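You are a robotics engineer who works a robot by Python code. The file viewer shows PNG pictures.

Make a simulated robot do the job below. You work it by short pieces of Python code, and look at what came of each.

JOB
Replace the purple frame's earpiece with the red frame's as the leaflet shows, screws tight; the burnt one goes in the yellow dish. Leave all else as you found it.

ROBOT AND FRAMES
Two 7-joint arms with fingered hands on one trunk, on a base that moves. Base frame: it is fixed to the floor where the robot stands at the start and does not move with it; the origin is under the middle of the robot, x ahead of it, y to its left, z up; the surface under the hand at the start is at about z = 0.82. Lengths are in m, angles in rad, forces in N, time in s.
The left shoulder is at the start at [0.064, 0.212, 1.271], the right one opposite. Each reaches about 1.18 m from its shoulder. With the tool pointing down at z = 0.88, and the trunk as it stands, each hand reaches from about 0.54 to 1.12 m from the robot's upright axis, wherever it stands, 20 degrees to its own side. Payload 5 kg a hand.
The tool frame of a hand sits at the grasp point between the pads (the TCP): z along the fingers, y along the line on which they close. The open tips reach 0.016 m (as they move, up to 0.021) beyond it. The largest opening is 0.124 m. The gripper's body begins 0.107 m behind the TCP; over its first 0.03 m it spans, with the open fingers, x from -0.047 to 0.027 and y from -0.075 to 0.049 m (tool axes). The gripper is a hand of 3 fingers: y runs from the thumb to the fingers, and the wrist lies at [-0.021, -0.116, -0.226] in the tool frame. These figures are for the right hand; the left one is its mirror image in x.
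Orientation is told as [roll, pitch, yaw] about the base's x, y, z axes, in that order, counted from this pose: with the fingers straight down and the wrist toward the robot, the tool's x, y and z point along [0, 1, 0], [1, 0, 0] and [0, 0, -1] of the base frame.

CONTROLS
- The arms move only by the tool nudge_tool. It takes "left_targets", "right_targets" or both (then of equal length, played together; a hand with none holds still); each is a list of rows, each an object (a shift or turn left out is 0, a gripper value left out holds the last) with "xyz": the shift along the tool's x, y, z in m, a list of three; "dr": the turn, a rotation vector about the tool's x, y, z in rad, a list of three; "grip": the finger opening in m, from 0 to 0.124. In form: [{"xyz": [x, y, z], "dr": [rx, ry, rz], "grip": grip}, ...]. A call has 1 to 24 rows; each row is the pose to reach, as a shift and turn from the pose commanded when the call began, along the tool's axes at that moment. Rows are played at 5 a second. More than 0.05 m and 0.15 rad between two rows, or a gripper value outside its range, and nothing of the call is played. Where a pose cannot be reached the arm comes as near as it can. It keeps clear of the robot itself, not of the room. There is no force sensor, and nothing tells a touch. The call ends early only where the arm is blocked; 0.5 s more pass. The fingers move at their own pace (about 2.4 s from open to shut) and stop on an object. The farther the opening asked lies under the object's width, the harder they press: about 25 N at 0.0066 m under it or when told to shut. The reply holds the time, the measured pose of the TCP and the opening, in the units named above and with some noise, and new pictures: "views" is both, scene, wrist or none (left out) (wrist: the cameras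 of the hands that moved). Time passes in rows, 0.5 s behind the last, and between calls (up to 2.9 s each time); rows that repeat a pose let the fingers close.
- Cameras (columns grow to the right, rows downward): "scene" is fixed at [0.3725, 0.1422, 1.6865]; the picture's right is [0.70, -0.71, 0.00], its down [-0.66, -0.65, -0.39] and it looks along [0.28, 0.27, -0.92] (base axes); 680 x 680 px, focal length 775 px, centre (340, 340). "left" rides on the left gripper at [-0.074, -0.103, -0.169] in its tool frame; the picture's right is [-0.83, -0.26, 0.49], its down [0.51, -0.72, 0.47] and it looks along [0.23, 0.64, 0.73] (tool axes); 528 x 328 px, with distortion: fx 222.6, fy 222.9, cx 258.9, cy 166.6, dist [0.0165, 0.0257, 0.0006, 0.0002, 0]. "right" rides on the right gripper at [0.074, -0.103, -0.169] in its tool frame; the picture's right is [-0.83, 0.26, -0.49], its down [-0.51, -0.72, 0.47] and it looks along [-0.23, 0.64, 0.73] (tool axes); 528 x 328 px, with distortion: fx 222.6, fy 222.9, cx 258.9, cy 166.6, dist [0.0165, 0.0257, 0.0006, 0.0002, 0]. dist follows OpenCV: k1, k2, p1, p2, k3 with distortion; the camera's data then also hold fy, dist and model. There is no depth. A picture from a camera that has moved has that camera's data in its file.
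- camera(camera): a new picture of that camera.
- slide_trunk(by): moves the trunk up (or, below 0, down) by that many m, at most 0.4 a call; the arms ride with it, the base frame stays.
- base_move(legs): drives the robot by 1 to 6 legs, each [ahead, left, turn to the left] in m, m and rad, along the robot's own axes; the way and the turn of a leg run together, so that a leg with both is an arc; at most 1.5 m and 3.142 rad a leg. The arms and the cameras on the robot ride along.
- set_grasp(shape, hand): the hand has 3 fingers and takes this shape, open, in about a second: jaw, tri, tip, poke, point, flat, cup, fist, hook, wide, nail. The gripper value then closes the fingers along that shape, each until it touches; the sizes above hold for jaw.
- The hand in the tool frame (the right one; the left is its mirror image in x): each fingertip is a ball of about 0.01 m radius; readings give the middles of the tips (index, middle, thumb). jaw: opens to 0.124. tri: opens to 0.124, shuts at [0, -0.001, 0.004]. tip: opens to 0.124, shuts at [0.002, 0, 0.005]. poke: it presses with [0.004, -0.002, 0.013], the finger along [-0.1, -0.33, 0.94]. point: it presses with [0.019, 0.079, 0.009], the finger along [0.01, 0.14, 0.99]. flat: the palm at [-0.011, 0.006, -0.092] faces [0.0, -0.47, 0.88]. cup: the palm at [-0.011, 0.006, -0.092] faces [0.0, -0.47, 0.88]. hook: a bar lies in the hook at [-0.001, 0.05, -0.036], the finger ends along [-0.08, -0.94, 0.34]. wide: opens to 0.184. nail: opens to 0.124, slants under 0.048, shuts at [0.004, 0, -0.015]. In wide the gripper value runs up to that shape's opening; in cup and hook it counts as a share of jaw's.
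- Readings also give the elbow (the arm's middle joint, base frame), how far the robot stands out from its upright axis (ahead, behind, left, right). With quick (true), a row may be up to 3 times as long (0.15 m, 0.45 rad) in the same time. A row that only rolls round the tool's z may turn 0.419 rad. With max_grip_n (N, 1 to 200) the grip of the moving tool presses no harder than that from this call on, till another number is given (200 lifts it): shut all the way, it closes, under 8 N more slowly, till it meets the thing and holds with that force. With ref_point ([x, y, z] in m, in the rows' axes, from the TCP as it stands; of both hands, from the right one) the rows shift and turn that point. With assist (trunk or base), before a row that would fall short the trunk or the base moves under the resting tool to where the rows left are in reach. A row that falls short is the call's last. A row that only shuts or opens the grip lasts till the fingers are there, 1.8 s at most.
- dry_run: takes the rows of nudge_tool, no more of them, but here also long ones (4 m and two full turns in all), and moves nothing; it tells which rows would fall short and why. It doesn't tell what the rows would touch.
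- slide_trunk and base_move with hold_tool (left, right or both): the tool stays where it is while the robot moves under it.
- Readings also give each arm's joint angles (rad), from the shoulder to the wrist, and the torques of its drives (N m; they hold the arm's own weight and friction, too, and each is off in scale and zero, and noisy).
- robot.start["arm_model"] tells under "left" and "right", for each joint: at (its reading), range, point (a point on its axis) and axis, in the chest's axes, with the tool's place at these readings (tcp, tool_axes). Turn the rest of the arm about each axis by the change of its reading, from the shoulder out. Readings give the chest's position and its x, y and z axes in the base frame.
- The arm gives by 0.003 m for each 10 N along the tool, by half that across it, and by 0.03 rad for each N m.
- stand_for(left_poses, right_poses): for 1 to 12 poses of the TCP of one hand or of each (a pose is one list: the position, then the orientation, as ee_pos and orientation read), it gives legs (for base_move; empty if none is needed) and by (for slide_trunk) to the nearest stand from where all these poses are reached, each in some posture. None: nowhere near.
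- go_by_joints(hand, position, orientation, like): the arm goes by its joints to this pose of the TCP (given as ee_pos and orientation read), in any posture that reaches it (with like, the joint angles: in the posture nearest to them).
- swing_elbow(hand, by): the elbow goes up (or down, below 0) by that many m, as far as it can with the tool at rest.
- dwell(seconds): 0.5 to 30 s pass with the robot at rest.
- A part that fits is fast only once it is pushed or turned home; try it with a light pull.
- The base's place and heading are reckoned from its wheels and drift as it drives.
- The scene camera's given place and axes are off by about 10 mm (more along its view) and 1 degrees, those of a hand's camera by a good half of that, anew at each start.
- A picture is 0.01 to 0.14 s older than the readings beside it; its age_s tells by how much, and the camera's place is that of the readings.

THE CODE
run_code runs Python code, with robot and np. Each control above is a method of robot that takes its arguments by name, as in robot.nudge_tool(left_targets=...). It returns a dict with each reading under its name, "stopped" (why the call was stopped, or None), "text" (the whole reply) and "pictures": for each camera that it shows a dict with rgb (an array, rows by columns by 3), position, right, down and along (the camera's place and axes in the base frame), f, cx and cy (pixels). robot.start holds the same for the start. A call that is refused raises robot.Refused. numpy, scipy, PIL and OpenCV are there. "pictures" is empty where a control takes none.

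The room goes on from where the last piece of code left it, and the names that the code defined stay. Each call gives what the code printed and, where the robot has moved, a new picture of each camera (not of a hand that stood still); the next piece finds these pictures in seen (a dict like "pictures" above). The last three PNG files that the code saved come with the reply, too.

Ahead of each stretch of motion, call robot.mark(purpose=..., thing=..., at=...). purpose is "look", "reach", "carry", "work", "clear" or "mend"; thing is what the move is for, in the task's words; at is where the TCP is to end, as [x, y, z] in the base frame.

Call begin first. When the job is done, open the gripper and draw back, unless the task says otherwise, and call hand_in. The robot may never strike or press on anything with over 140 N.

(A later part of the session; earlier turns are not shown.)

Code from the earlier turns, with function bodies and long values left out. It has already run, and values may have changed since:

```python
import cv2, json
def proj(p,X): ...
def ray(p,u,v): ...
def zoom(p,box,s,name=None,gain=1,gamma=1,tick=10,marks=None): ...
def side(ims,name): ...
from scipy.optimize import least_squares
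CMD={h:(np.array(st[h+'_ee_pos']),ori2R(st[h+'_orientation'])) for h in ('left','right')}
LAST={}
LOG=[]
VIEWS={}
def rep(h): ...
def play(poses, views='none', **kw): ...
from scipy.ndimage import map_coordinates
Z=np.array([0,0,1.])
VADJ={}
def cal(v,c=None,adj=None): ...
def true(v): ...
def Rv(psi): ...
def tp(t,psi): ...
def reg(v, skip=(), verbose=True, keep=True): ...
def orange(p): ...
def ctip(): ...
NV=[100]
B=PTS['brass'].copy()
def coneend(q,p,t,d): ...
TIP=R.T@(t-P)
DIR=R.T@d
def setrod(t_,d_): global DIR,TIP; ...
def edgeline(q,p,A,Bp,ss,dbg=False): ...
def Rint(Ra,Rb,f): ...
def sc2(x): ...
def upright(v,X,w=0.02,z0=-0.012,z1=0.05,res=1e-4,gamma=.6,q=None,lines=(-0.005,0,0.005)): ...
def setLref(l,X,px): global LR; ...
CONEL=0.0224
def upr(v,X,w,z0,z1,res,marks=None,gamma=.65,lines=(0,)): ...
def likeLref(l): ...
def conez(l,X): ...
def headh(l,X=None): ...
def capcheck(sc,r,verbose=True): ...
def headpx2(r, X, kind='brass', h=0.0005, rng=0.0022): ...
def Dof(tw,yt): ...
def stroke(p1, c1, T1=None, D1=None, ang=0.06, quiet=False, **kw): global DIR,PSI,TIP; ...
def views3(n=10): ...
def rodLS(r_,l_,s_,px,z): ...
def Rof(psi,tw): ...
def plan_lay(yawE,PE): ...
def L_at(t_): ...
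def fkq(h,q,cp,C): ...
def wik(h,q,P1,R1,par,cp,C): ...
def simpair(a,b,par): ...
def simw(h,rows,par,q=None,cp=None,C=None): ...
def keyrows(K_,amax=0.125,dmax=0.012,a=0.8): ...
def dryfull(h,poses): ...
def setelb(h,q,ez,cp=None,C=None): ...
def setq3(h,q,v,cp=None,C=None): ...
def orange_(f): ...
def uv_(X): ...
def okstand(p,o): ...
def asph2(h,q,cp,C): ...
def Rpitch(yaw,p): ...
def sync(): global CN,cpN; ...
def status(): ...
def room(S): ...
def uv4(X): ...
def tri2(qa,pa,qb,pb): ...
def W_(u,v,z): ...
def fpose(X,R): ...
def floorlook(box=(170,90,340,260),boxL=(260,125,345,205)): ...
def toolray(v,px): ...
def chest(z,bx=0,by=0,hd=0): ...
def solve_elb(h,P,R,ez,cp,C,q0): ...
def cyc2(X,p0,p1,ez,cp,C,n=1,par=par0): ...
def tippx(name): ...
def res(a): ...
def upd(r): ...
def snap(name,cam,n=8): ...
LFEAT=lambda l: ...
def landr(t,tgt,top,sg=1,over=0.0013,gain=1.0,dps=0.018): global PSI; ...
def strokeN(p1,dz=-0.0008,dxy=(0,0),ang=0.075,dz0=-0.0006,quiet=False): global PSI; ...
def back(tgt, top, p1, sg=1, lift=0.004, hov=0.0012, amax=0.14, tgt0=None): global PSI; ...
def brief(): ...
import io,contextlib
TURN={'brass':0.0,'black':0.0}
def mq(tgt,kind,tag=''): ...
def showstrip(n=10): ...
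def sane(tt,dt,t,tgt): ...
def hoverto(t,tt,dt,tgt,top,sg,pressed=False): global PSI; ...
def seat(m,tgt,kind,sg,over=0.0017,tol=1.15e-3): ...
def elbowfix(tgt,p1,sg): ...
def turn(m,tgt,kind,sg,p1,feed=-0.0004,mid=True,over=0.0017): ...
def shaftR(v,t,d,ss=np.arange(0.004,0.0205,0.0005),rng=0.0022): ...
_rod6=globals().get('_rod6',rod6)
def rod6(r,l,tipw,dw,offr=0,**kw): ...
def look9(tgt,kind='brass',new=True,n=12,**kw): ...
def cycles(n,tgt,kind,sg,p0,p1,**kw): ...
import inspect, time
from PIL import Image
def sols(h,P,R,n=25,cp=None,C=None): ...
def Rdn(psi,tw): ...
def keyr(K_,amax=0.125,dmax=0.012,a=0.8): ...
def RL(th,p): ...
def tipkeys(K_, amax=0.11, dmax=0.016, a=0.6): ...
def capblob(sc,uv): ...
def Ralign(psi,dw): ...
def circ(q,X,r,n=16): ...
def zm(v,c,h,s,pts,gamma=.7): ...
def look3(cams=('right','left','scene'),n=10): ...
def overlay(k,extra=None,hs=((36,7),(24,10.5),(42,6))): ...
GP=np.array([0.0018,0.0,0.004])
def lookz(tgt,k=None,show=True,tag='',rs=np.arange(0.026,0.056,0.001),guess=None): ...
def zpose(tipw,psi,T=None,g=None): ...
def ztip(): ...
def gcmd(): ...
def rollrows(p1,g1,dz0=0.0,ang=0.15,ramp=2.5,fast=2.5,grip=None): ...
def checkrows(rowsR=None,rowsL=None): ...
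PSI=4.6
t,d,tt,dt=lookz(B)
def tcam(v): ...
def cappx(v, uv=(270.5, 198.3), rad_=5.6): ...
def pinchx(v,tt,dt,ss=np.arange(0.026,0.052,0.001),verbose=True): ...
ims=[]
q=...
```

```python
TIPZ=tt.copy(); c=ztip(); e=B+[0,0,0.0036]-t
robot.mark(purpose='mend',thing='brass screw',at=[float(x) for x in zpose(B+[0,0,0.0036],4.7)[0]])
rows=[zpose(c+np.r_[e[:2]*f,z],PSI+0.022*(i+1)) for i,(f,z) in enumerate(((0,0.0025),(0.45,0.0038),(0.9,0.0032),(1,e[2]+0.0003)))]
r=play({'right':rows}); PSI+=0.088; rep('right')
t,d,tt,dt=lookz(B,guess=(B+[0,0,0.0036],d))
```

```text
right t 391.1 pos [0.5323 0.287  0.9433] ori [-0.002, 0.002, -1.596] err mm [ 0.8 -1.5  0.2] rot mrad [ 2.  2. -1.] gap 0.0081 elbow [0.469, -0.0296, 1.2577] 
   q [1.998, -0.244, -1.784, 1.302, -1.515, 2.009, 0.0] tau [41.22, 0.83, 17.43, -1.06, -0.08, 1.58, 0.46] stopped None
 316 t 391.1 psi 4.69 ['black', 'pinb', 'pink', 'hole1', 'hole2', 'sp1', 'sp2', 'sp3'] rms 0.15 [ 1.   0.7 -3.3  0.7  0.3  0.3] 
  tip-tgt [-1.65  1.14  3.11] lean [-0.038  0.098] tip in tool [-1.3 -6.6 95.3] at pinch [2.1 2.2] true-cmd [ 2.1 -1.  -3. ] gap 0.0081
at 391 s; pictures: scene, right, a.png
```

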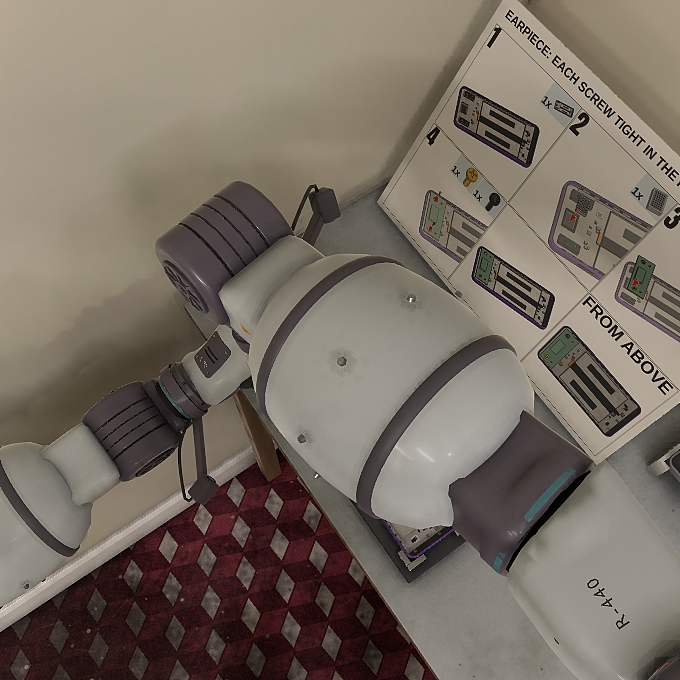

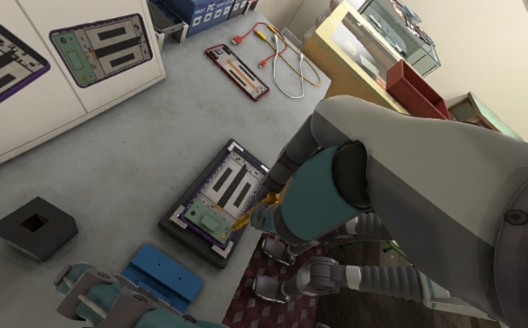

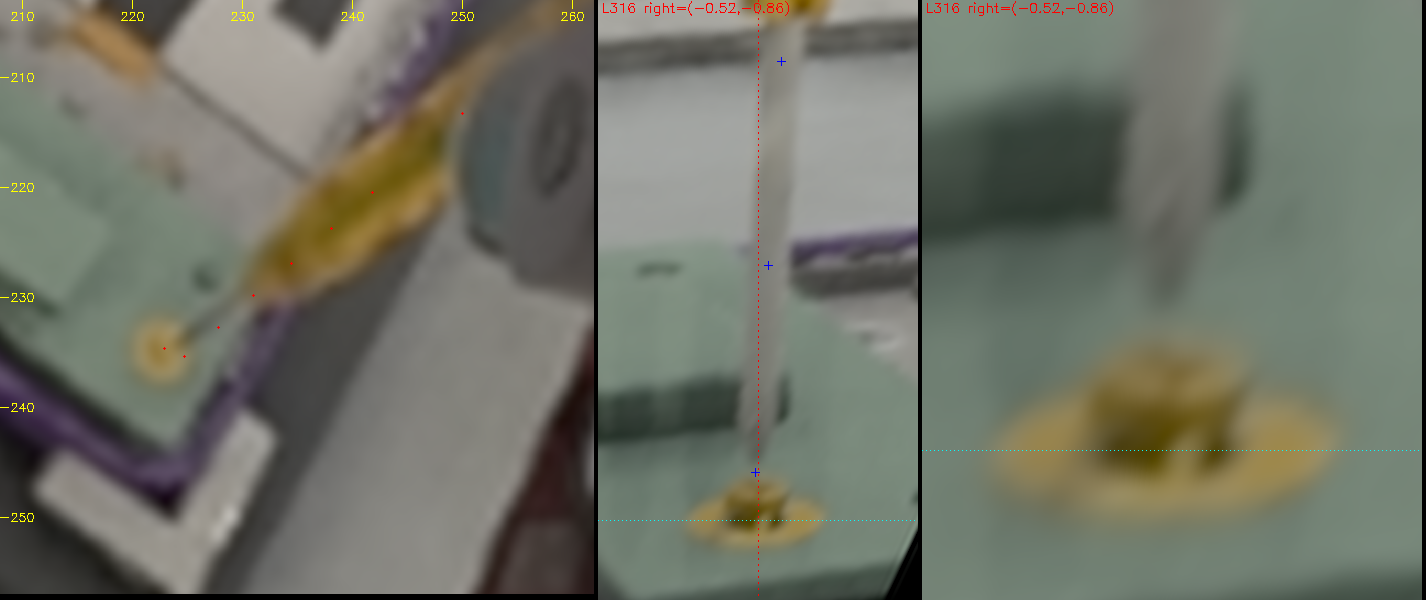

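```python
def straight(v,t,d,s0=-0.012,s1=0.06,w=0.009,res=1e-4,sres=2e-4,gamma=.7):
    q=cal(v); n=np.cross(-d,t-q['position']); n/=np.linalg.norm(n); xs=np.arange(-w,w,res); ss=np.arange(s1,s0,-sres)
    uv=proj(q,t-ss[:,None,None]*d+xs[None,:,None]*n).astype(np.float32); im=cv2.remap(VIEWS[v]['fl'].astype(np.float32),uv[...,0],uv[...,1],cv2.INTER_LANCZOS4)
    im=np.ascontiguousarray((np.clip(im/255,0,1)**gamma*255).astype(np.uint8)); c=int(round(w/res)); im[::8,c]=(255,0,0); im[int(s1/sres),::4]=(0,255,255); cv2.putText(im,v,(3,12),0,.4,(255,0,0),1); return im
def refineR(r,l,t,d,verbose=True):
    # slide the line within the left camera's plane until it meets the shaft seen from above; the pinch end stays
    for it in range(2):
        m_,s_,n_=shaftR(r,t,d,ss=np.arange(0.005,0.0175,0.0005),rng=0.0026)
        v_=t-cal(l)['position']; v_-=d*(v_@d); v_/=np.linalg.norm(v_); k_=v_@n_
        if verbose: print('   shaft %.2f mm score %.2f k %.2f'%(m_*1e3,s_,k_))
        if s_<0.2 or abs(k_)<0.3: break
        P,R=true(r); G=P+R@GP; top_=t-d*((t-G)@d); top_=top_+v_*((G-top_)@n_)/k_
        mid=t-0.011*d+v_*m_/k_; d=(mid-top_)/np.linalg.norm(mid-top_); t=mid+0.011*d; t=t-(coneend(cal(l),VIEWS[l],t,d)-CONEL)*d
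    return t,d
ims=[]
for k in (313,314,315,316):
    with contextlib.redirect_stdout(io.StringIO()): t,d,tt,dt=lookz(B,k,show=False,guess={313:(B+[0,0,.0036],-Z),314:(B+[0,0,.0014],-Z),315:(B+[.001,.0048,.001],np.array([-.013,.078,-.997])),316:(B+[0,0,.003],np.array([-.02,.085,-.996]))}[k])
    t2,d2=refineR('R%d'%k,'L%d'%k,t,d); print(k,np.round((t-B)*1e3,2),np.round((t2-B)*1e3,2),np.round(d2,3)); ims+=[straight('R%d'%k,t,d),straight('R%d'%k,t2,d2)]
side(ims,'a.png')
```

```text
shaft 0.58 mm score 0.51 k -0.88
   shaft 0.02 mm score 0.52 k -0.90
313 [0.32 0.64 3.61] [-0.52  1.13  3.69] [-0.01  -0.011 -1.   ]
   shaft 0.13 mm score 0.46 k -0.87
   shaft -0.01 mm score 0.45 k -0.86
314 [ 0.25 -0.28  1.41] [ 0.17 -0.23  1.41] [ 0.001 -0.028 -1.   ]
   shaft 0.63 mm score 0.19 k 0.99
315 [0.95 4.81 1.  ] [0.95 4.81 1.  ] [-0.013  0.078 -0.997]
   shaft 0.66 mm score 0.34 k 1.00
   shaft 0.03 mm score 0.33 k 1.00
316 [-1.65  1.15  3.03] [-0.84  0.64  2.95] [-0.018  0.085 -0.996]
at 391 s; pictures: a.png
```

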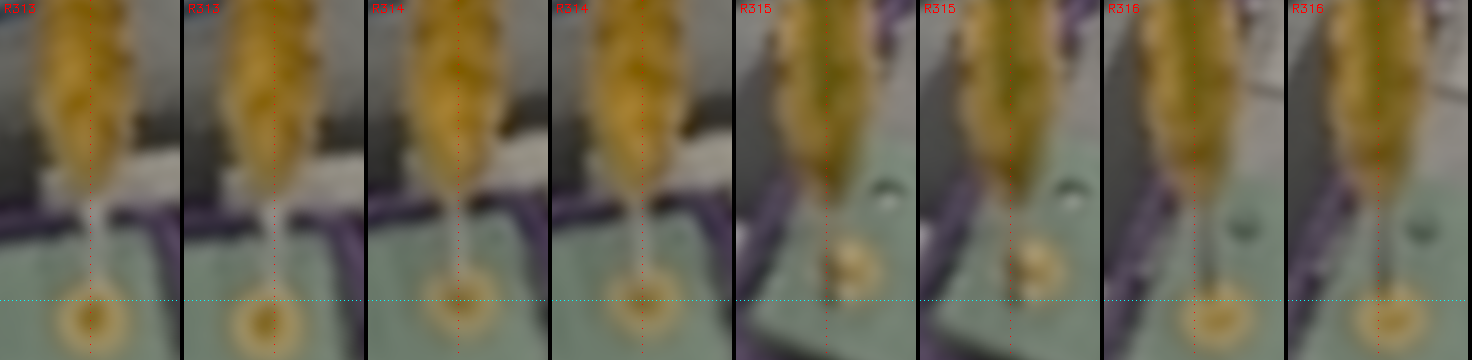

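```python
def lookz(tgt,k=None,show=True,tag='',rs=np.arange(0.026,0.05,0.001),guess=None):
    if k is None: k=look3(('right','left'),10)
    r,l='R%d'%k,'L%d'%k
    with contextlib.redirect_stdout(io.StringIO()) as f_: reg(r)
    if l!=LR: likeLref(l)
    P,R=true(r); G=P+R@GP
    t0=P+R@TIPZ if guess is None else guess; d0=(t0-G)/np.linalg.norm(t0-G)
    t,d=_rod6(r,l,t0,d0,0,rs=rs); t,d=refineR(r,l,t,d,False); tt,dt=R.T@(t-P),R.T@d; g=tt+dt*(GP[2]-tt[2])/dt[2]
    print(tag,k,'t',LAST['t'],'psi %.2f'%PSI,f_.getvalue().strip()[-42:],'\n  tip-tgt',np.round((t-tgt)*1e3,2),'lean',np.round(d[:2],3),'tip in tool',np.round(tt*1e3,1),'at pinch',np.round(g[:2]*1e3,1),'true-cmd',np.round((P-CMD['right'][0])*1e3,1),'gap',LAST['right_finger_gap'])
    if show:
        M=np.array([t-s*d for s in(0,0.01,0.02)])
        side([straight(r,t,d,res=6e-5,sres=1.2e-4),upr(l,tgt,0.008,-0.004,0.026,5e-5,M),upr(l,tgt,0.005,-0.003,0.009,2e-5,None,lines=()),upright(l,tgt+[0,0,0.1],w=0.03,z0=-0.04,z1=0.035,res=1.25e-4,lines=(0,))],'a.png')
    return t,d,tt,dt
c=ztip(); e=np.array([0.0007,-0.0005,0])
robot.mark(purpose='work',thing='brass screw',at=[float(x) for x in zpose(B+[0,0,-0.002],4.8)[0]])
rows=[zpose(c+e+[0,0,-z],PSI+0.02*(i+1)) for i,z in enumerate((0.0006,0.002,0.0035,0.0048))]
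r=play({'right':rows},max_grip_n=10); PSI+=0.08; rep('right')
t,d,tt,dt=lookz(B,guess=B+[0,0,0.0014]); Image.fromarray(np.hstack([upright(v,B+[0,0,0.1],w=0.03,z0=-0.04,z1=0.035,res=1.25e-4,lines=(0,)) for v in('L316','L317')])).save('b.png')
```

```text
right t 392.3 pos [0.5334 0.2855 0.9406] ori [-0.006, 0.002, -1.512] err mm [ 0.8 -2.6  2.3] rot mrad [2. 6. 3.] gap 0.0024 elbow [0.4691, -0.0309, 1.2608] 
   q [2.005, -0.241, -1.799, 1.326, -1.548, 1.993, -0.068] tau [39.53, 1.21, 15.82, -0.95, 0.23, 1.0, 0.3] stopped None
 317 t 392.3 psi 4.77 ] rms 0.15 [ 2.2  1.9 -2.4  0.9  0.3  0.8] 
  tip-tgt [-1.75  3.21  0.07] lean [-0.063  0.121] tip in tool [-2.5 -8.9 95.6] at pinch [2.  2.5] true-cmd [ 3.  -0.6 -0.9] gap 0.0024
at 392 s; pictures: scene, right, a.png, b.png
```

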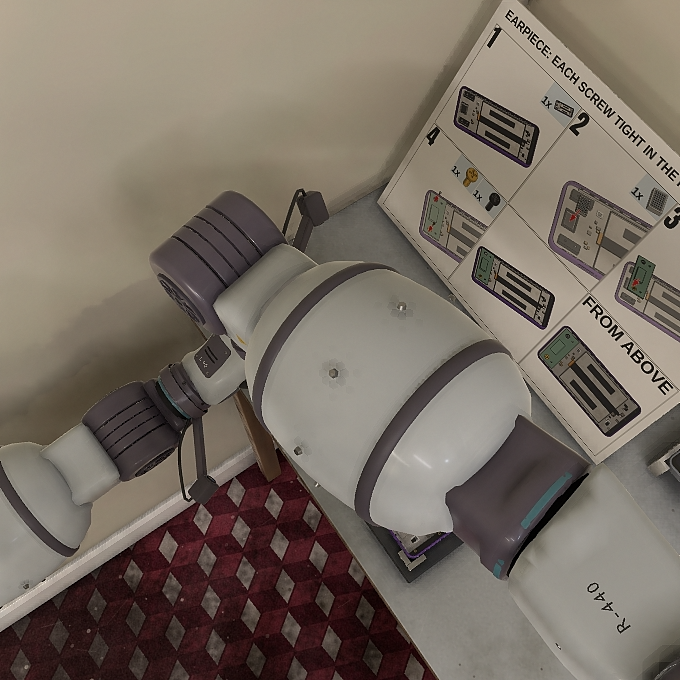

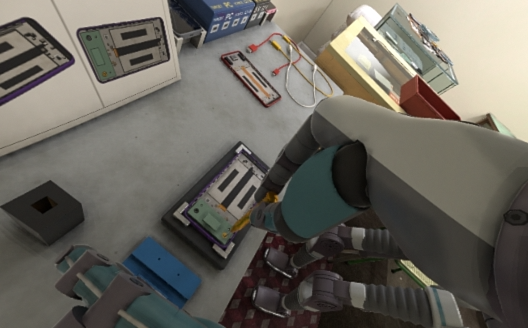

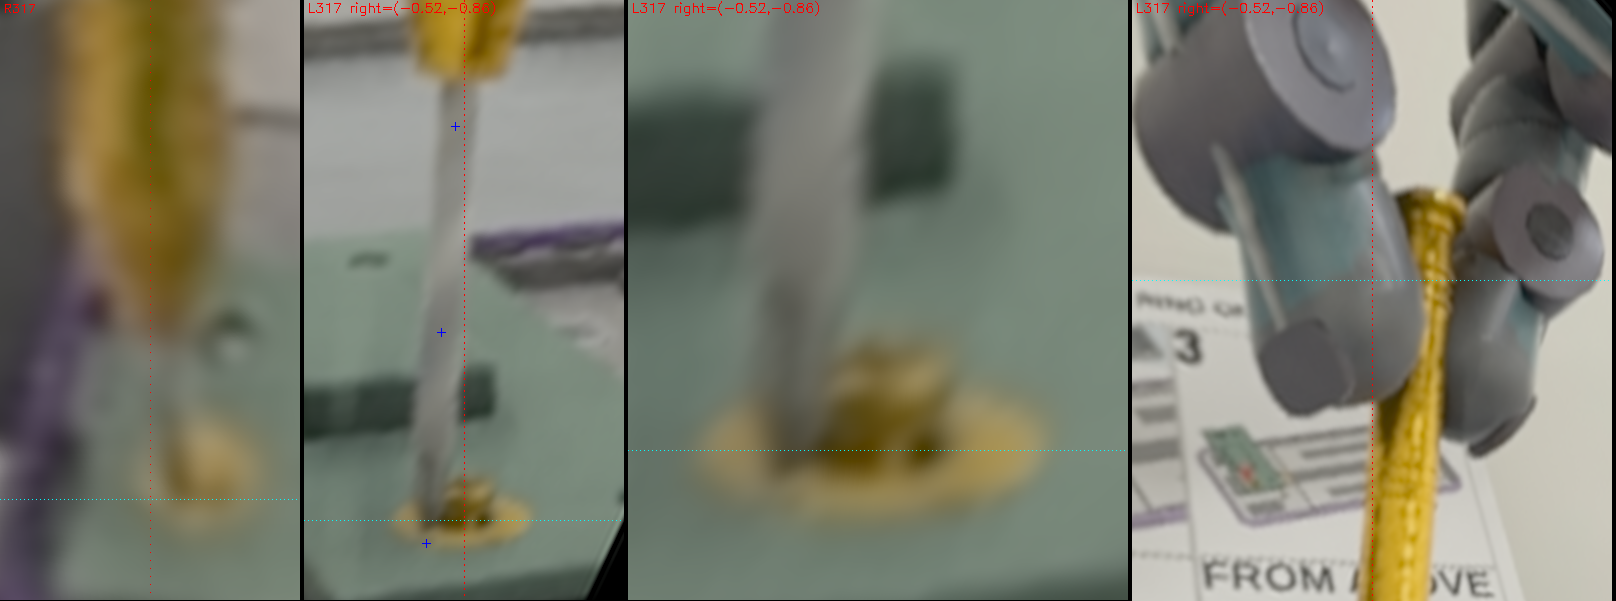

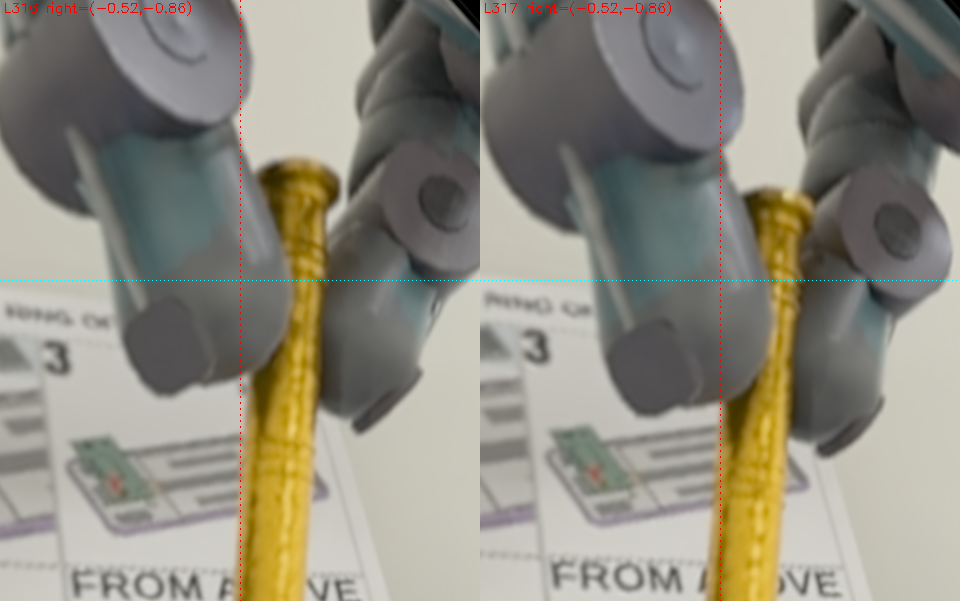

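```python
print(LAST['right_fingertips'])
ims=[]
for k in (314,316,317):
    q=tcam('R%d'%k); ims.append(zm('R%d'%k,(256,208),34,7.5,proj(q,np.array([[0.002,0,0.004]]))))
side(ims,'a.png')
for d_ in LOG[-12:]: print(d_['t'],d_.get('right_finger_gap'),d_.get('right_fingertips'))
```

```text
[[0.0033, 0.0111, 0.0047], [-0.0124, -0.003, -0.0706], [0.0002, -0.011, 0.0036]]
371.4 0.0007 [[0.0071, 0.0084, -0.015], [-0.0129, -0.0033, -0.0717], [0.0024, -0.0128, -0.0158]]
372.3 0.1185 [[0.0001, 0.07, 0.0029], [-0.0132, -0.0046, -0.0567], [0.0021, -0.0679, 0.0026]]
373.2 0.1165 [[0.0009, 0.0687, 0.0035], [-0.0125, -0.0045, -0.0559], [-0.0005, -0.0718, 0.0021]]
376.8 0.027 [[0.0018, 0.0234, 0.0053], [-0.0125, -0.0045, -0.0559], [0.0004, -0.024, 0.0038]]
378.0 0.0175 [[0.0025, 0.0164, 0.0043], [-0.0124, -0.0038, -0.0567], [-0.0004, -0.0178, 0.003]]
379.3 0.0069 [[0.0038, 0.0128, 0.0051], [-0.0131, -0.0038, -0.0631], [0.0005, -0.0131, 0.0033]]
383.5 0.0055 [[0.0038, 0.0128, 0.0051], [-0.0129, -0.0041, -0.0685], [0.0009, -0.0124, 0.0042]]
384.6 0.0055 [[0.0038, 0.0128, 0.0051], [-0.0129, -0.0041, -0.0685], [0.0009, -0.0124, 0.0042]]
385.5 0.0062 [[0.0038, 0.0128, 0.0051], [-0.0129, -0.0041, -0.0685], [-0.0008, -0.0122, 0.0042]]
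389.9 0.0081 [[0.0033, 0.0115, 0.0045], [-0.0129, -0.0041, -0.0685], [0.001, -0.0118, 0.0026]]
391.1 0.0081 [[0.0033, 0.0115, 0.0045], [-0.0129, -0.0041, -0.0685], [0.001, -0.0118, 0.0026]]
392.3 0.0024 [[0.0033, 0.0111, 0.0047], [-0.0124, -0.003, -0.0706], [0.0002, -0.011, 0.0036]]
at 392 s; pictures: a.png
```

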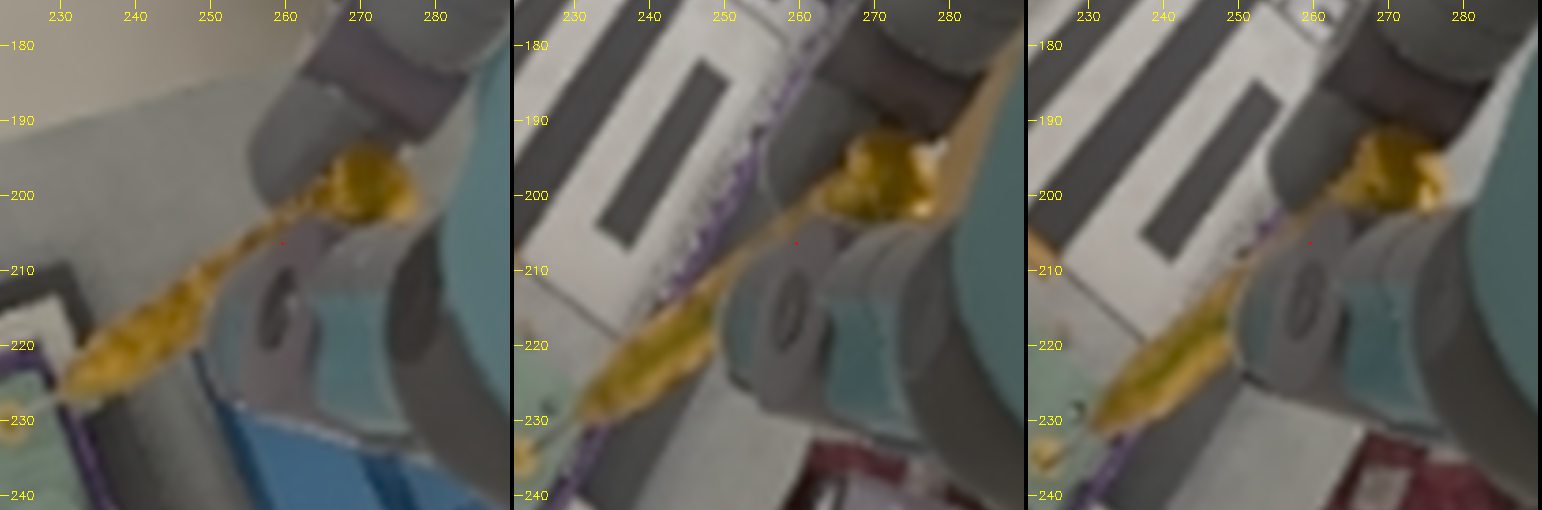

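```python
tt=np.array([-0.0013,-0.0083,0.0956]); dn=tt-GP; dn/=np.linalg.norm(dn); tnow=B+np.array([-0.0007,0.0026,0.0])
P0,R0_=CMD['right']; c=P0+R0_@tt; print('cmd tip - B',np.round((c-B)*1e3,1))
setrod(tt,dn); PSI=PSI
bias=np.array([0.0018,0.0008,-0.0012])   # true minus commanded, unloaded, as seen in the last three looks
g=B+[0,0,0.0040]-bias; R1=Rv(PSI+0.1); rows=[]
for f,z in ((0,0.55),(0.25,1.15),(0.6,1.25),(0.9,1.1),(1,1)):
    R=Rint(R0_,R1,f); p=np.r_[(c+(g-c)*f)[:2],c[2]+(g[2]-c[2])*z]; rows.append((p-R@tt,R,None))
rest=[tp(g,p) for p in np.arange(PSI+0.25,7.01,0.125)]
print(dryfull('right',rows+rest)['text'][:300]); checkrows(rows+rest)
```

```text
cmd tip - B [-2.8  3.2  1. ]
every row is in reach
right fingertips at the last pose, as now bent (base frame): [[0.542, 0.299, 0.939], [0.536, 0.271, 1.013], [0.526, 0.283, 0.939]]
hands 0.034 room R [0.073 0.323 0.118] L [0.049 0.588 0.03 ] err 0.000 0.000 end R [ 2.33  0.06 -2.13  1.96 -2.37  0.84 -1.36  1.4 ] L [0.17 0.59 0.06 1.93 0.36 0.2  0.46 0.87]
at 392 s; pictures: scene
```

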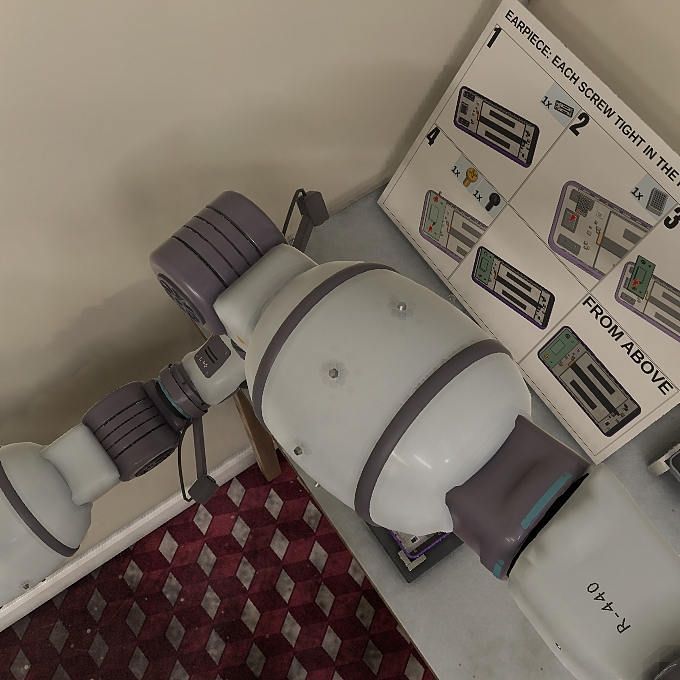

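```python
bias=np.array([0.0022,-0.0009,-0.003])
g=B+[0,0,0.0040]-bias; R1=Rv(PSI+0.1); rows=[]
for f,z in ((0,0.6),(0.2,1.1),(0.55,1.2),(0.88,1.08),(1,1)):
    R=Rint(R0_,R1,f); p=np.r_[(c+(g-c)*f)[:2],c[2]+(g[2]-c[2])*z]; rows.append((p-R@tt,R,None))
robot.mark(purpose='mend',thing='brass screw',at=[float(x) for x in rows[-1][0]])
r=play({'right':rows}); PSI+=0.1; TIPZ=TIP.copy(); rep('right')
t,d,tt,dt=lookz(B)
```

```text
right t 393.6 pos [0.5313 0.2941 0.9454] ori [0.031, -0.095, -1.415] err mm [1.8 0.  0.7] rot mrad [-5.  2.  1.] gap 0.0023 elbow [0.4591, -0.0079, 1.2736] 
   q [2.059, -0.304, -1.857, 1.319, -1.564, 2.023, -0.124] tau [39.25, 2.39, 17.26, -1.59, -0.36, 1.43, 0.39] stopped None
 318 t 393.6 psi 4.87 ] rms 0.15 [ 1.8  1.9 -2.2  2.4  0.5  1.1] 
  tip-tgt [-0.2   1.27  4.51] lean [0.006 0.017] tip in tool [-1.1 -8.3 96.5] at pinch [0.9 1.7] true-cmd [ 2.2  0.6 -1.6] gap 0.0023
at 394 s; pictures: scene, right, a.png
```

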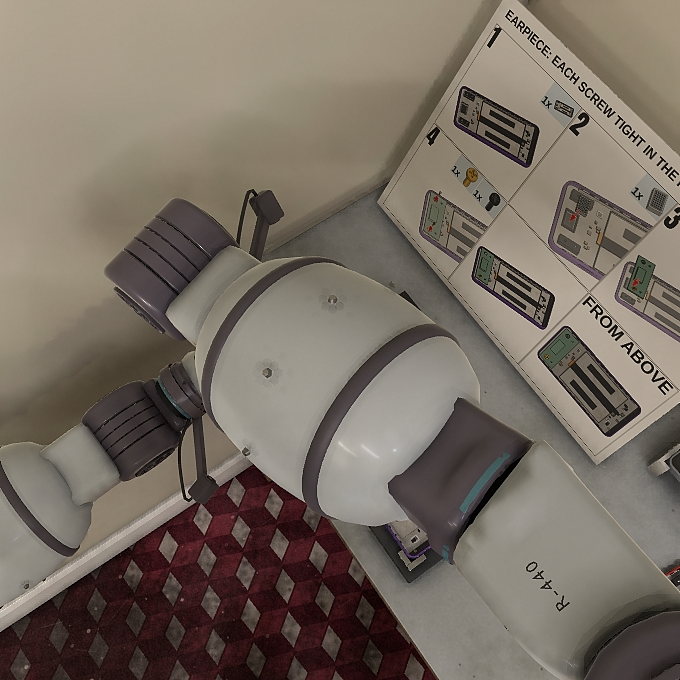

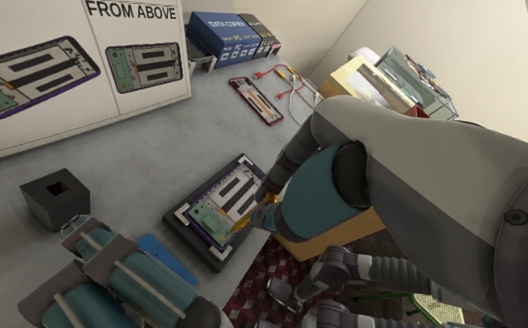

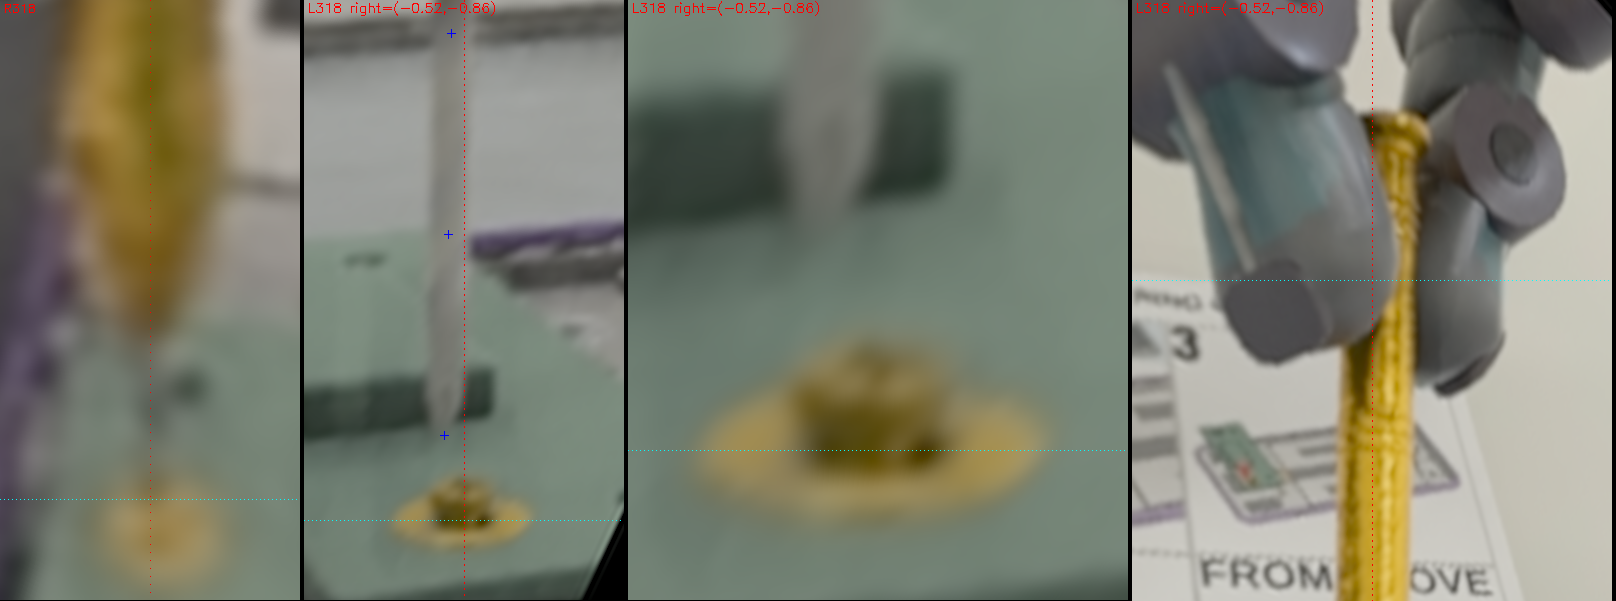

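```python
c=ctip(); e=np.array([0.0002,-0.0010,0])
robot.mark(purpose='work',thing='brass screw',at=[float(x) for x in tp(B,4.95)[0]])
rows=[tp(c+e*f+[0,0,-z],PSI+0.02*(i+1)) for i,(f,z) in enumerate(((0.8,0.0008),(1,0.002),(1,0.0034),(1,0.0046)))]
r=play({'right':rows}); PSI+=0.08; rep('right')
t,d,tt,dt=lookz(B,guess=B+[0,0,0.0014])
```

```text
right t 394.5 pos [0.531  0.29   0.9417] ori [0.032, -0.094, -1.341] err mm [ 1.3 -2.9  1.6] rot mrad [-4.  1. -4.] gap 0.0023 elbow [0.4617, -0.0069, 1.2795] 
   q [2.068, -0.293, -1.871, 1.358, -1.599, 1.998, -0.175] tau [38.31, 3.26, 15.03, -3.19, -0.1, 1.27, 0.4] stopped None
 319 t 394.5 psi 4.95 ] rms 0.12 [ 1.9  1.5 -1.3  1.3  0.5  1.6] 
  tip-tgt [-0.29 -0.92  1.54] lean [-0.004  0.02 ] tip in tool [-1.8 -8.8 96.5] at pinch [0.9 1.7] true-cmd [ 2.5 -0.9  0.1] gap 0.0023
at 395 s; pictures: scene, right, a.png
```

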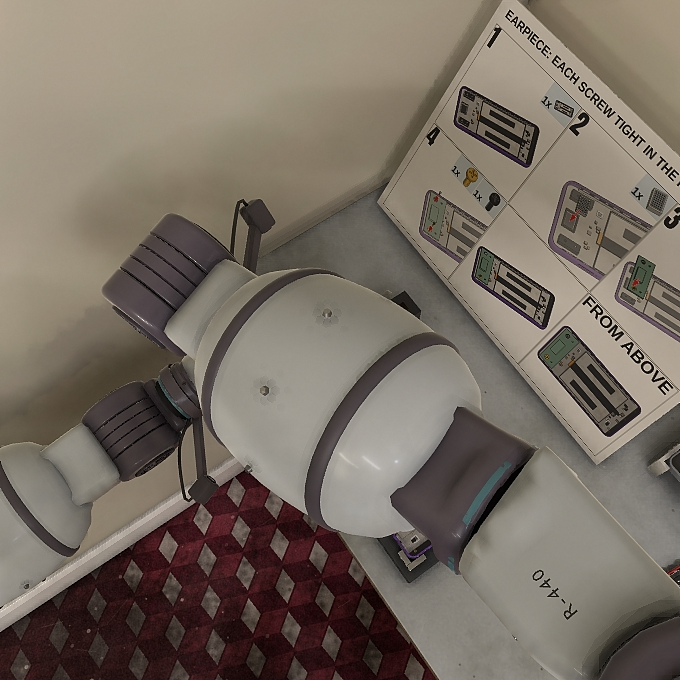

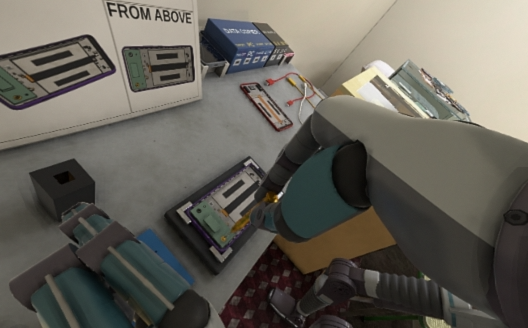

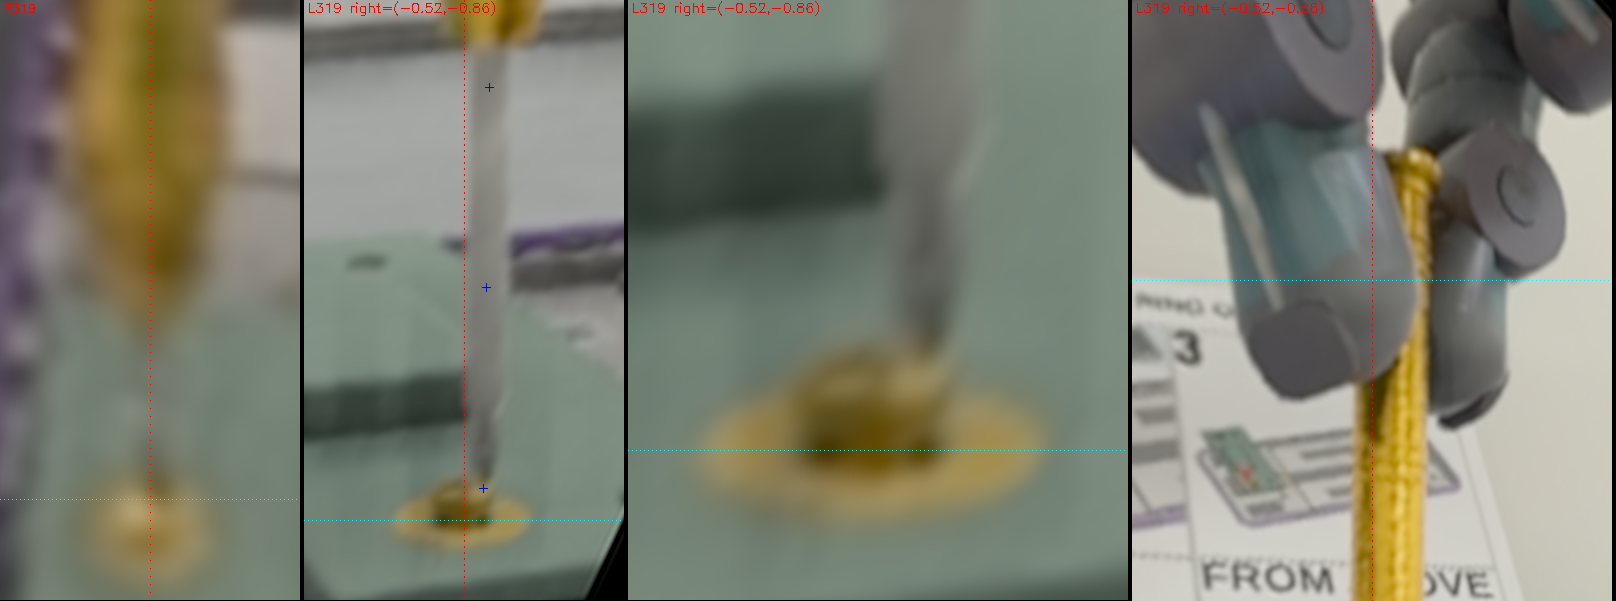

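```python
setrod(tt,DIR); TIPZ=TIP.copy()
def roll(p1,dxy=(0,0),dz0=0.0,feed=0.0006,ang=0.11,ramp=2.5,fast=2.5,rowsL=None,**kw):
    global PSI
    p0=PSI; c0=ctip(); N=int(np.ceil(abs(p1-p0)/ang+ramp-1)); i=np.arange(1,N+1); w=np.minimum(1,np.minimum(i/ramp,(N+1-i)/ramp)); f=np.cumsum(w)/w.sum(); assert N<=24,N
    rows=[tp(c0+np.r_[np.array(dxy)*min(1,x*fast),dz0*min(1,j/2)-feed*0.2*j],p0+(p1-p0)*x) for j,x in zip(i,f)]
    r=play({'right':rows} if rowsL is None else {'right':rows,'left':rowsL},**kw); PSI=p1; return r
r=roll(5.75,dxy=(0.0003,0.001),dz0=-0.002,feed=0.0006); rep('right')
t,d,tt,dt=lookz(B,guess=B+[0,0,0.0014]); headh('L%d'%(NV[0]+100))
```

```text
right t 396.7 pos [0.5315 0.291  0.9383] ori [0.034, -0.089, -0.531] err mm [ 0.8 -2.   1.3] rot mrad [1. 1. 4.] gap 0.0023 elbow [0.4854, -0.0957, 1.2199] 
   q [1.923, -0.103, -1.74, 1.721, -2.222, 1.93, -0.819] tau [37.41, -1.53, 16.76, 0.06, -0.61, 0.78, 0.28] stopped None
 320 t 396.7 psi 5.75 ] rms 0.16 [ 0.6  2.6 -1.3  0.6 -0.3 -1.9] 
  tip-tgt [ 3.58 -1.67  1.77] lean [ 0.101 -0.063] tip in tool [-2.  -2.4 93.9] at pinch [ 1.3 -5. ] true-cmd [0.7 0.5 0.2] gap 0.0023
L320 dark band -0.40..0.74  yellow -1.54..2.24 cone [24.18 -0.37]
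at 397 s; pictures: scene, right, a.png
```

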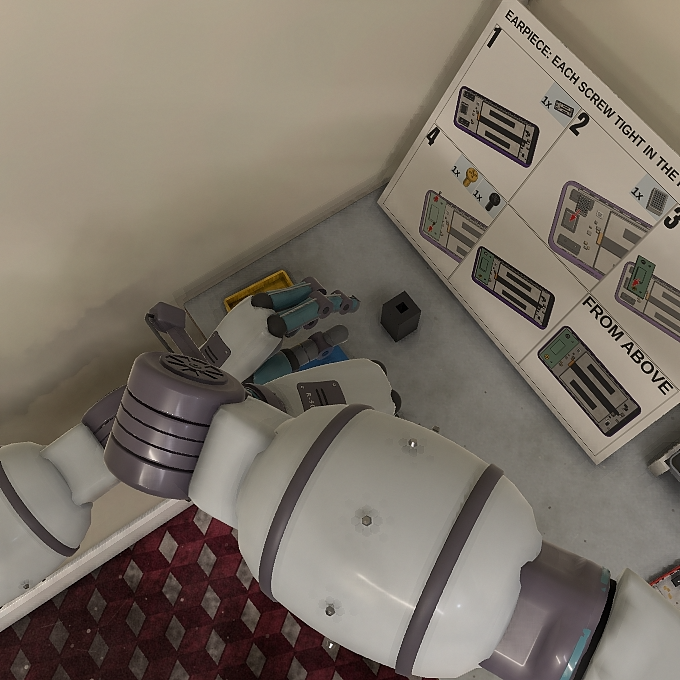

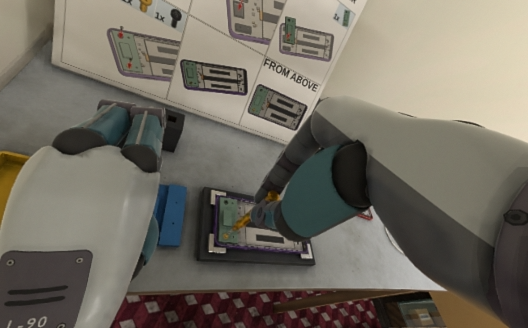

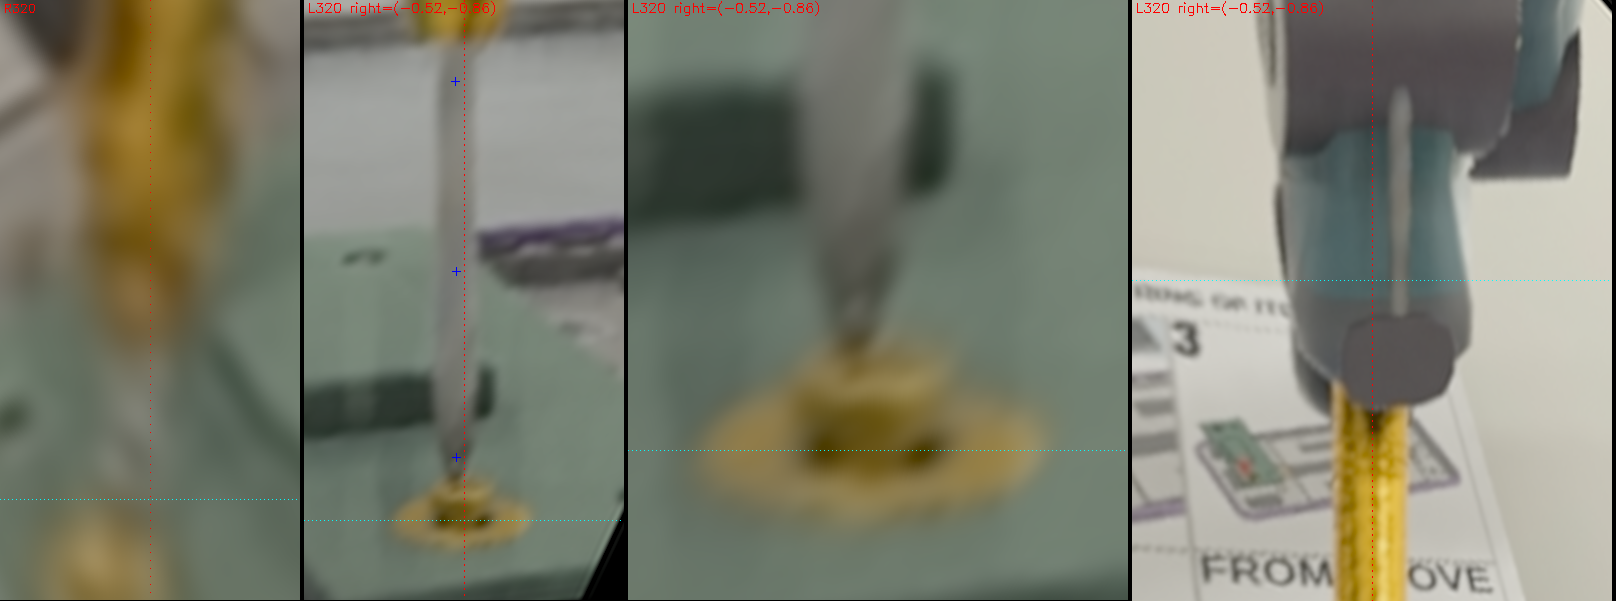

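```python
r=roll(7.0,dxy=(0.0,0.0),dz0=-0.0004,feed=0.0006); rep('right'); print(LAST['right_fingertips'])
t,d,tt,dt=lookz(B,guess=B+[0,0,0.0014]); k=NV[0]+100; headh('L%d'%k)
for kk in (319,320,k): print(kk,np.round(conez('L%d'%kk,B),2))
side([zm('R%d'%kk,(256,208),34,7.5,proj(tcam('R%d'%kk),np.array([[0.002,0,0.004]]))) for kk in (317,320,k)],'b.png')
```

```text
right t 399.9 pos [0.5327 0.2922 0.9373] ori [0.035, -0.096, 0.714] err mm [ 0.3 -1.1  2.3] rot mrad [ 5. -4. -1.] gap 0.0023 elbow [0.491, -0.2504, 1.2589] 
   q [2.016, 0.215, -1.831, 1.946, -2.393, 1.004, -1.794] tau [36.86, 2.5, 15.65, -0.01, -0.15, 0.22, 0.16] stopped None
[[0.0032, 0.0091, 0.0049], [-0.0124, -0.003, -0.0706], [0.0015, -0.0085, 0.0036]]
 321 t 399.9 psi 7.00 ] rms 0.14 [-0.8  1.5 -1.3  0.3  0.   0.4] 
  tip-tgt [1.09 0.65 1.26] lean [ 0.023 -0.021] tip in tool [-4.8 -6.9 93.1] at pinch [1.1 1.4] true-cmd [-0.3  0.3  1.4] gap 0.0023
L321 dark band -0.44..0.76  yellow -1.52..2.22 cone [23.68 -1.29]
319 [23.98  1.47]
320 [24.18 -0.37]
321 [23.68 -1.29]
at 400 s; pictures: scene, right, a.png, b.png
```

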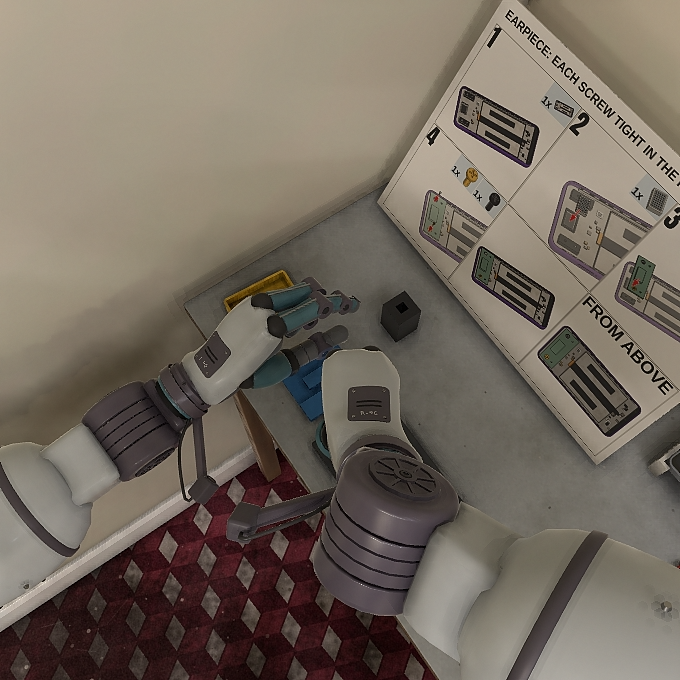

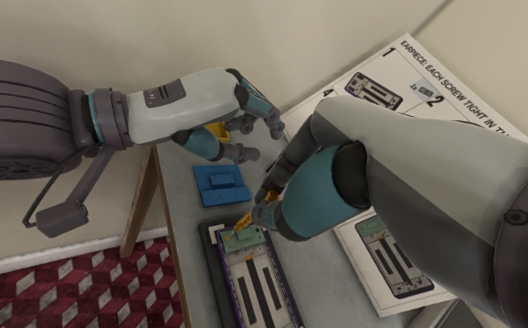

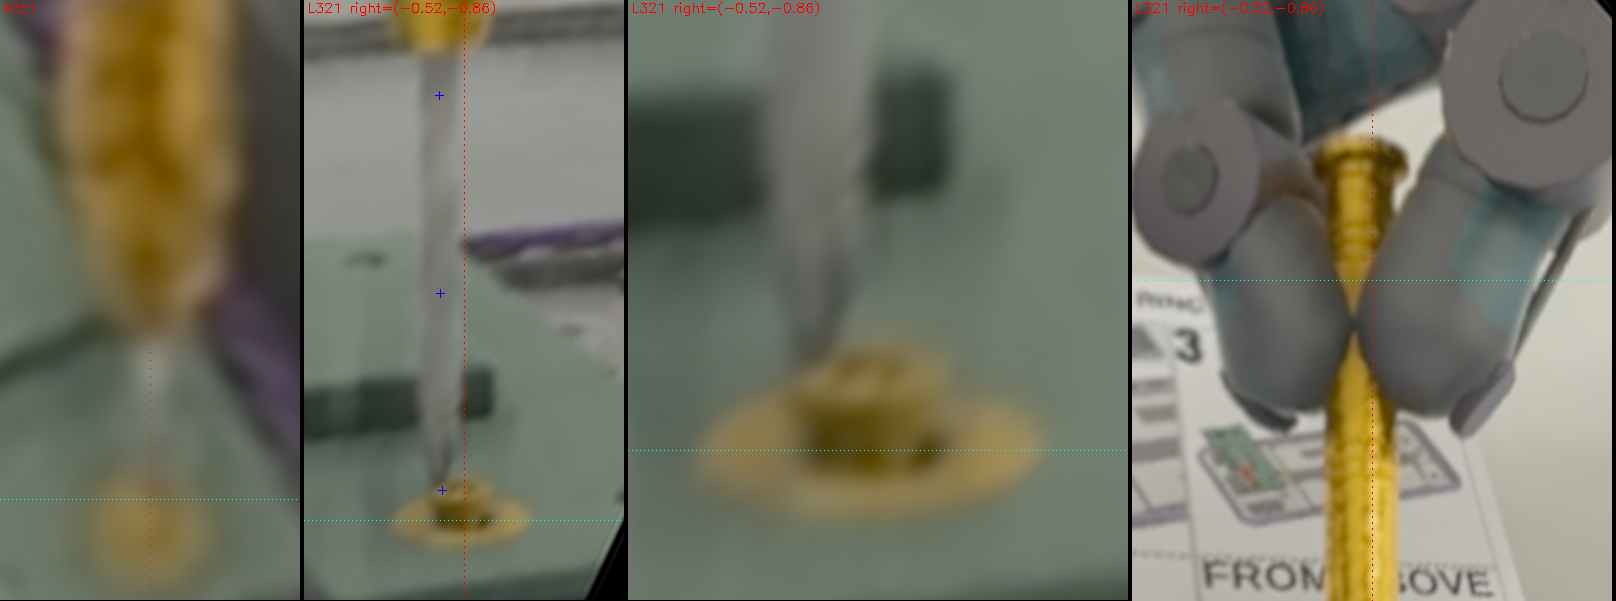

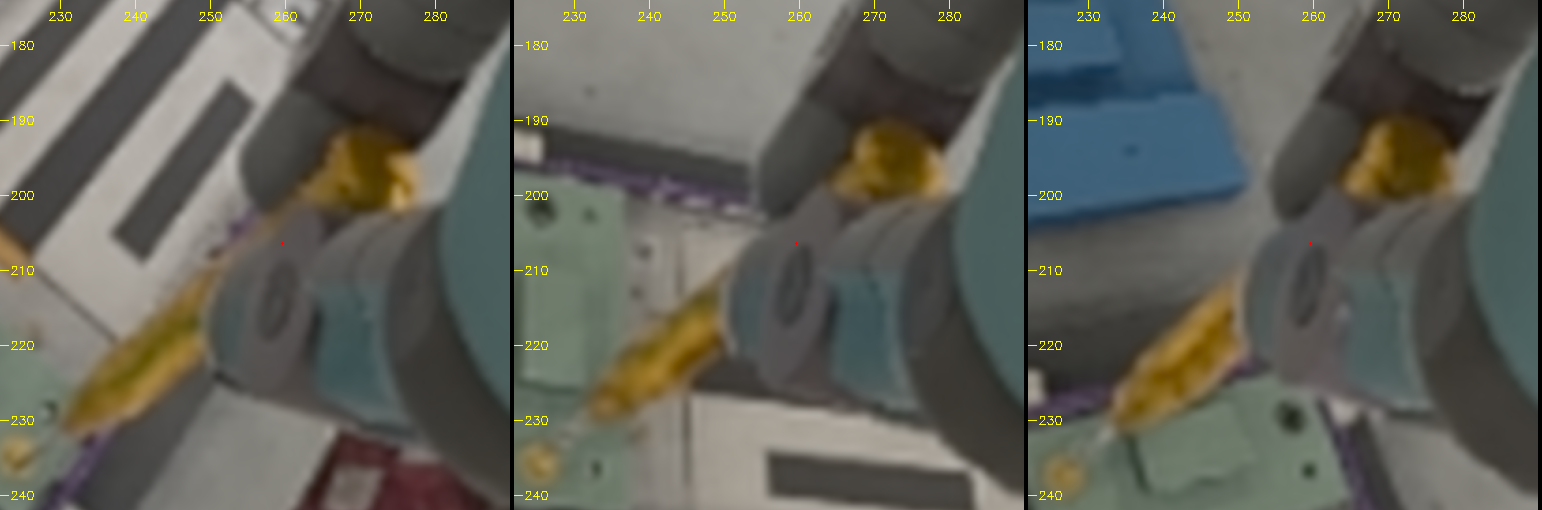

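```python
TURN['brass']+=2.05; print(TURN)
setrod(tt,DIR); TIPZ=TIP.copy(); c=ctip()
robot.mark(purpose='work',thing='brass screw',at=[float(x) for x in tp(c+[0,0,0.0055],PSI)[0]])
r=play({'right':[tp(c+[0,0,z],PSI) for z in (0.002,0.004,0.0052)]}); rep('right'); print(LAST['right_fingertips'])
t,d,tt,dt=lookz(B); k=NV[0]+100; headh('L%d'%k)
side([upr('L%d'%kk,B,0.004,-0.002,0.006,2e-5,None,lines=()) for kk in (312,318,k)],'b.png')
```

```text
{'brass': 3.8919999999999995, 'black': 0.0}
right t 400.6 pos [0.5332 0.2921 0.9404] ori [0.035, -0.093, 0.711] err mm [ 0.8 -1.2  0.2] rot mrad [ 3. -1. -4.] gap 0.0023 elbow [0.4895, -0.245, 1.2608] 
   q [2.019, 0.215, -1.829, 1.948, -2.388, 1.007, -1.794] tau [40.35, 1.09, 19.06, -1.12, -0.85, -0.18, 0.34] stopped None
[[0.0032, 0.0091, 0.0049], [-0.0124, -0.003, -0.0706], [0.0015, -0.0085, 0.0036]]
 322 t 400.6 psi 7.00 ] rms 0.17 [-0.4  1.8 -3.2  0.3  0.1  1.6] 
  tip-tgt [-0.98  2.1   2.15] lean [-0.009  0.007] tip in tool [-1.8 -7.6 92.7] at pinch [0.3 1. ] true-cmd [ 0.3  0.1 -3.3] gap 0.0023
L322 dark band -0.40..1.14  yellow -1.56..2.30 cone [24.2  -1.21]
at 401 s; pictures: scene, a.png, b.png
```

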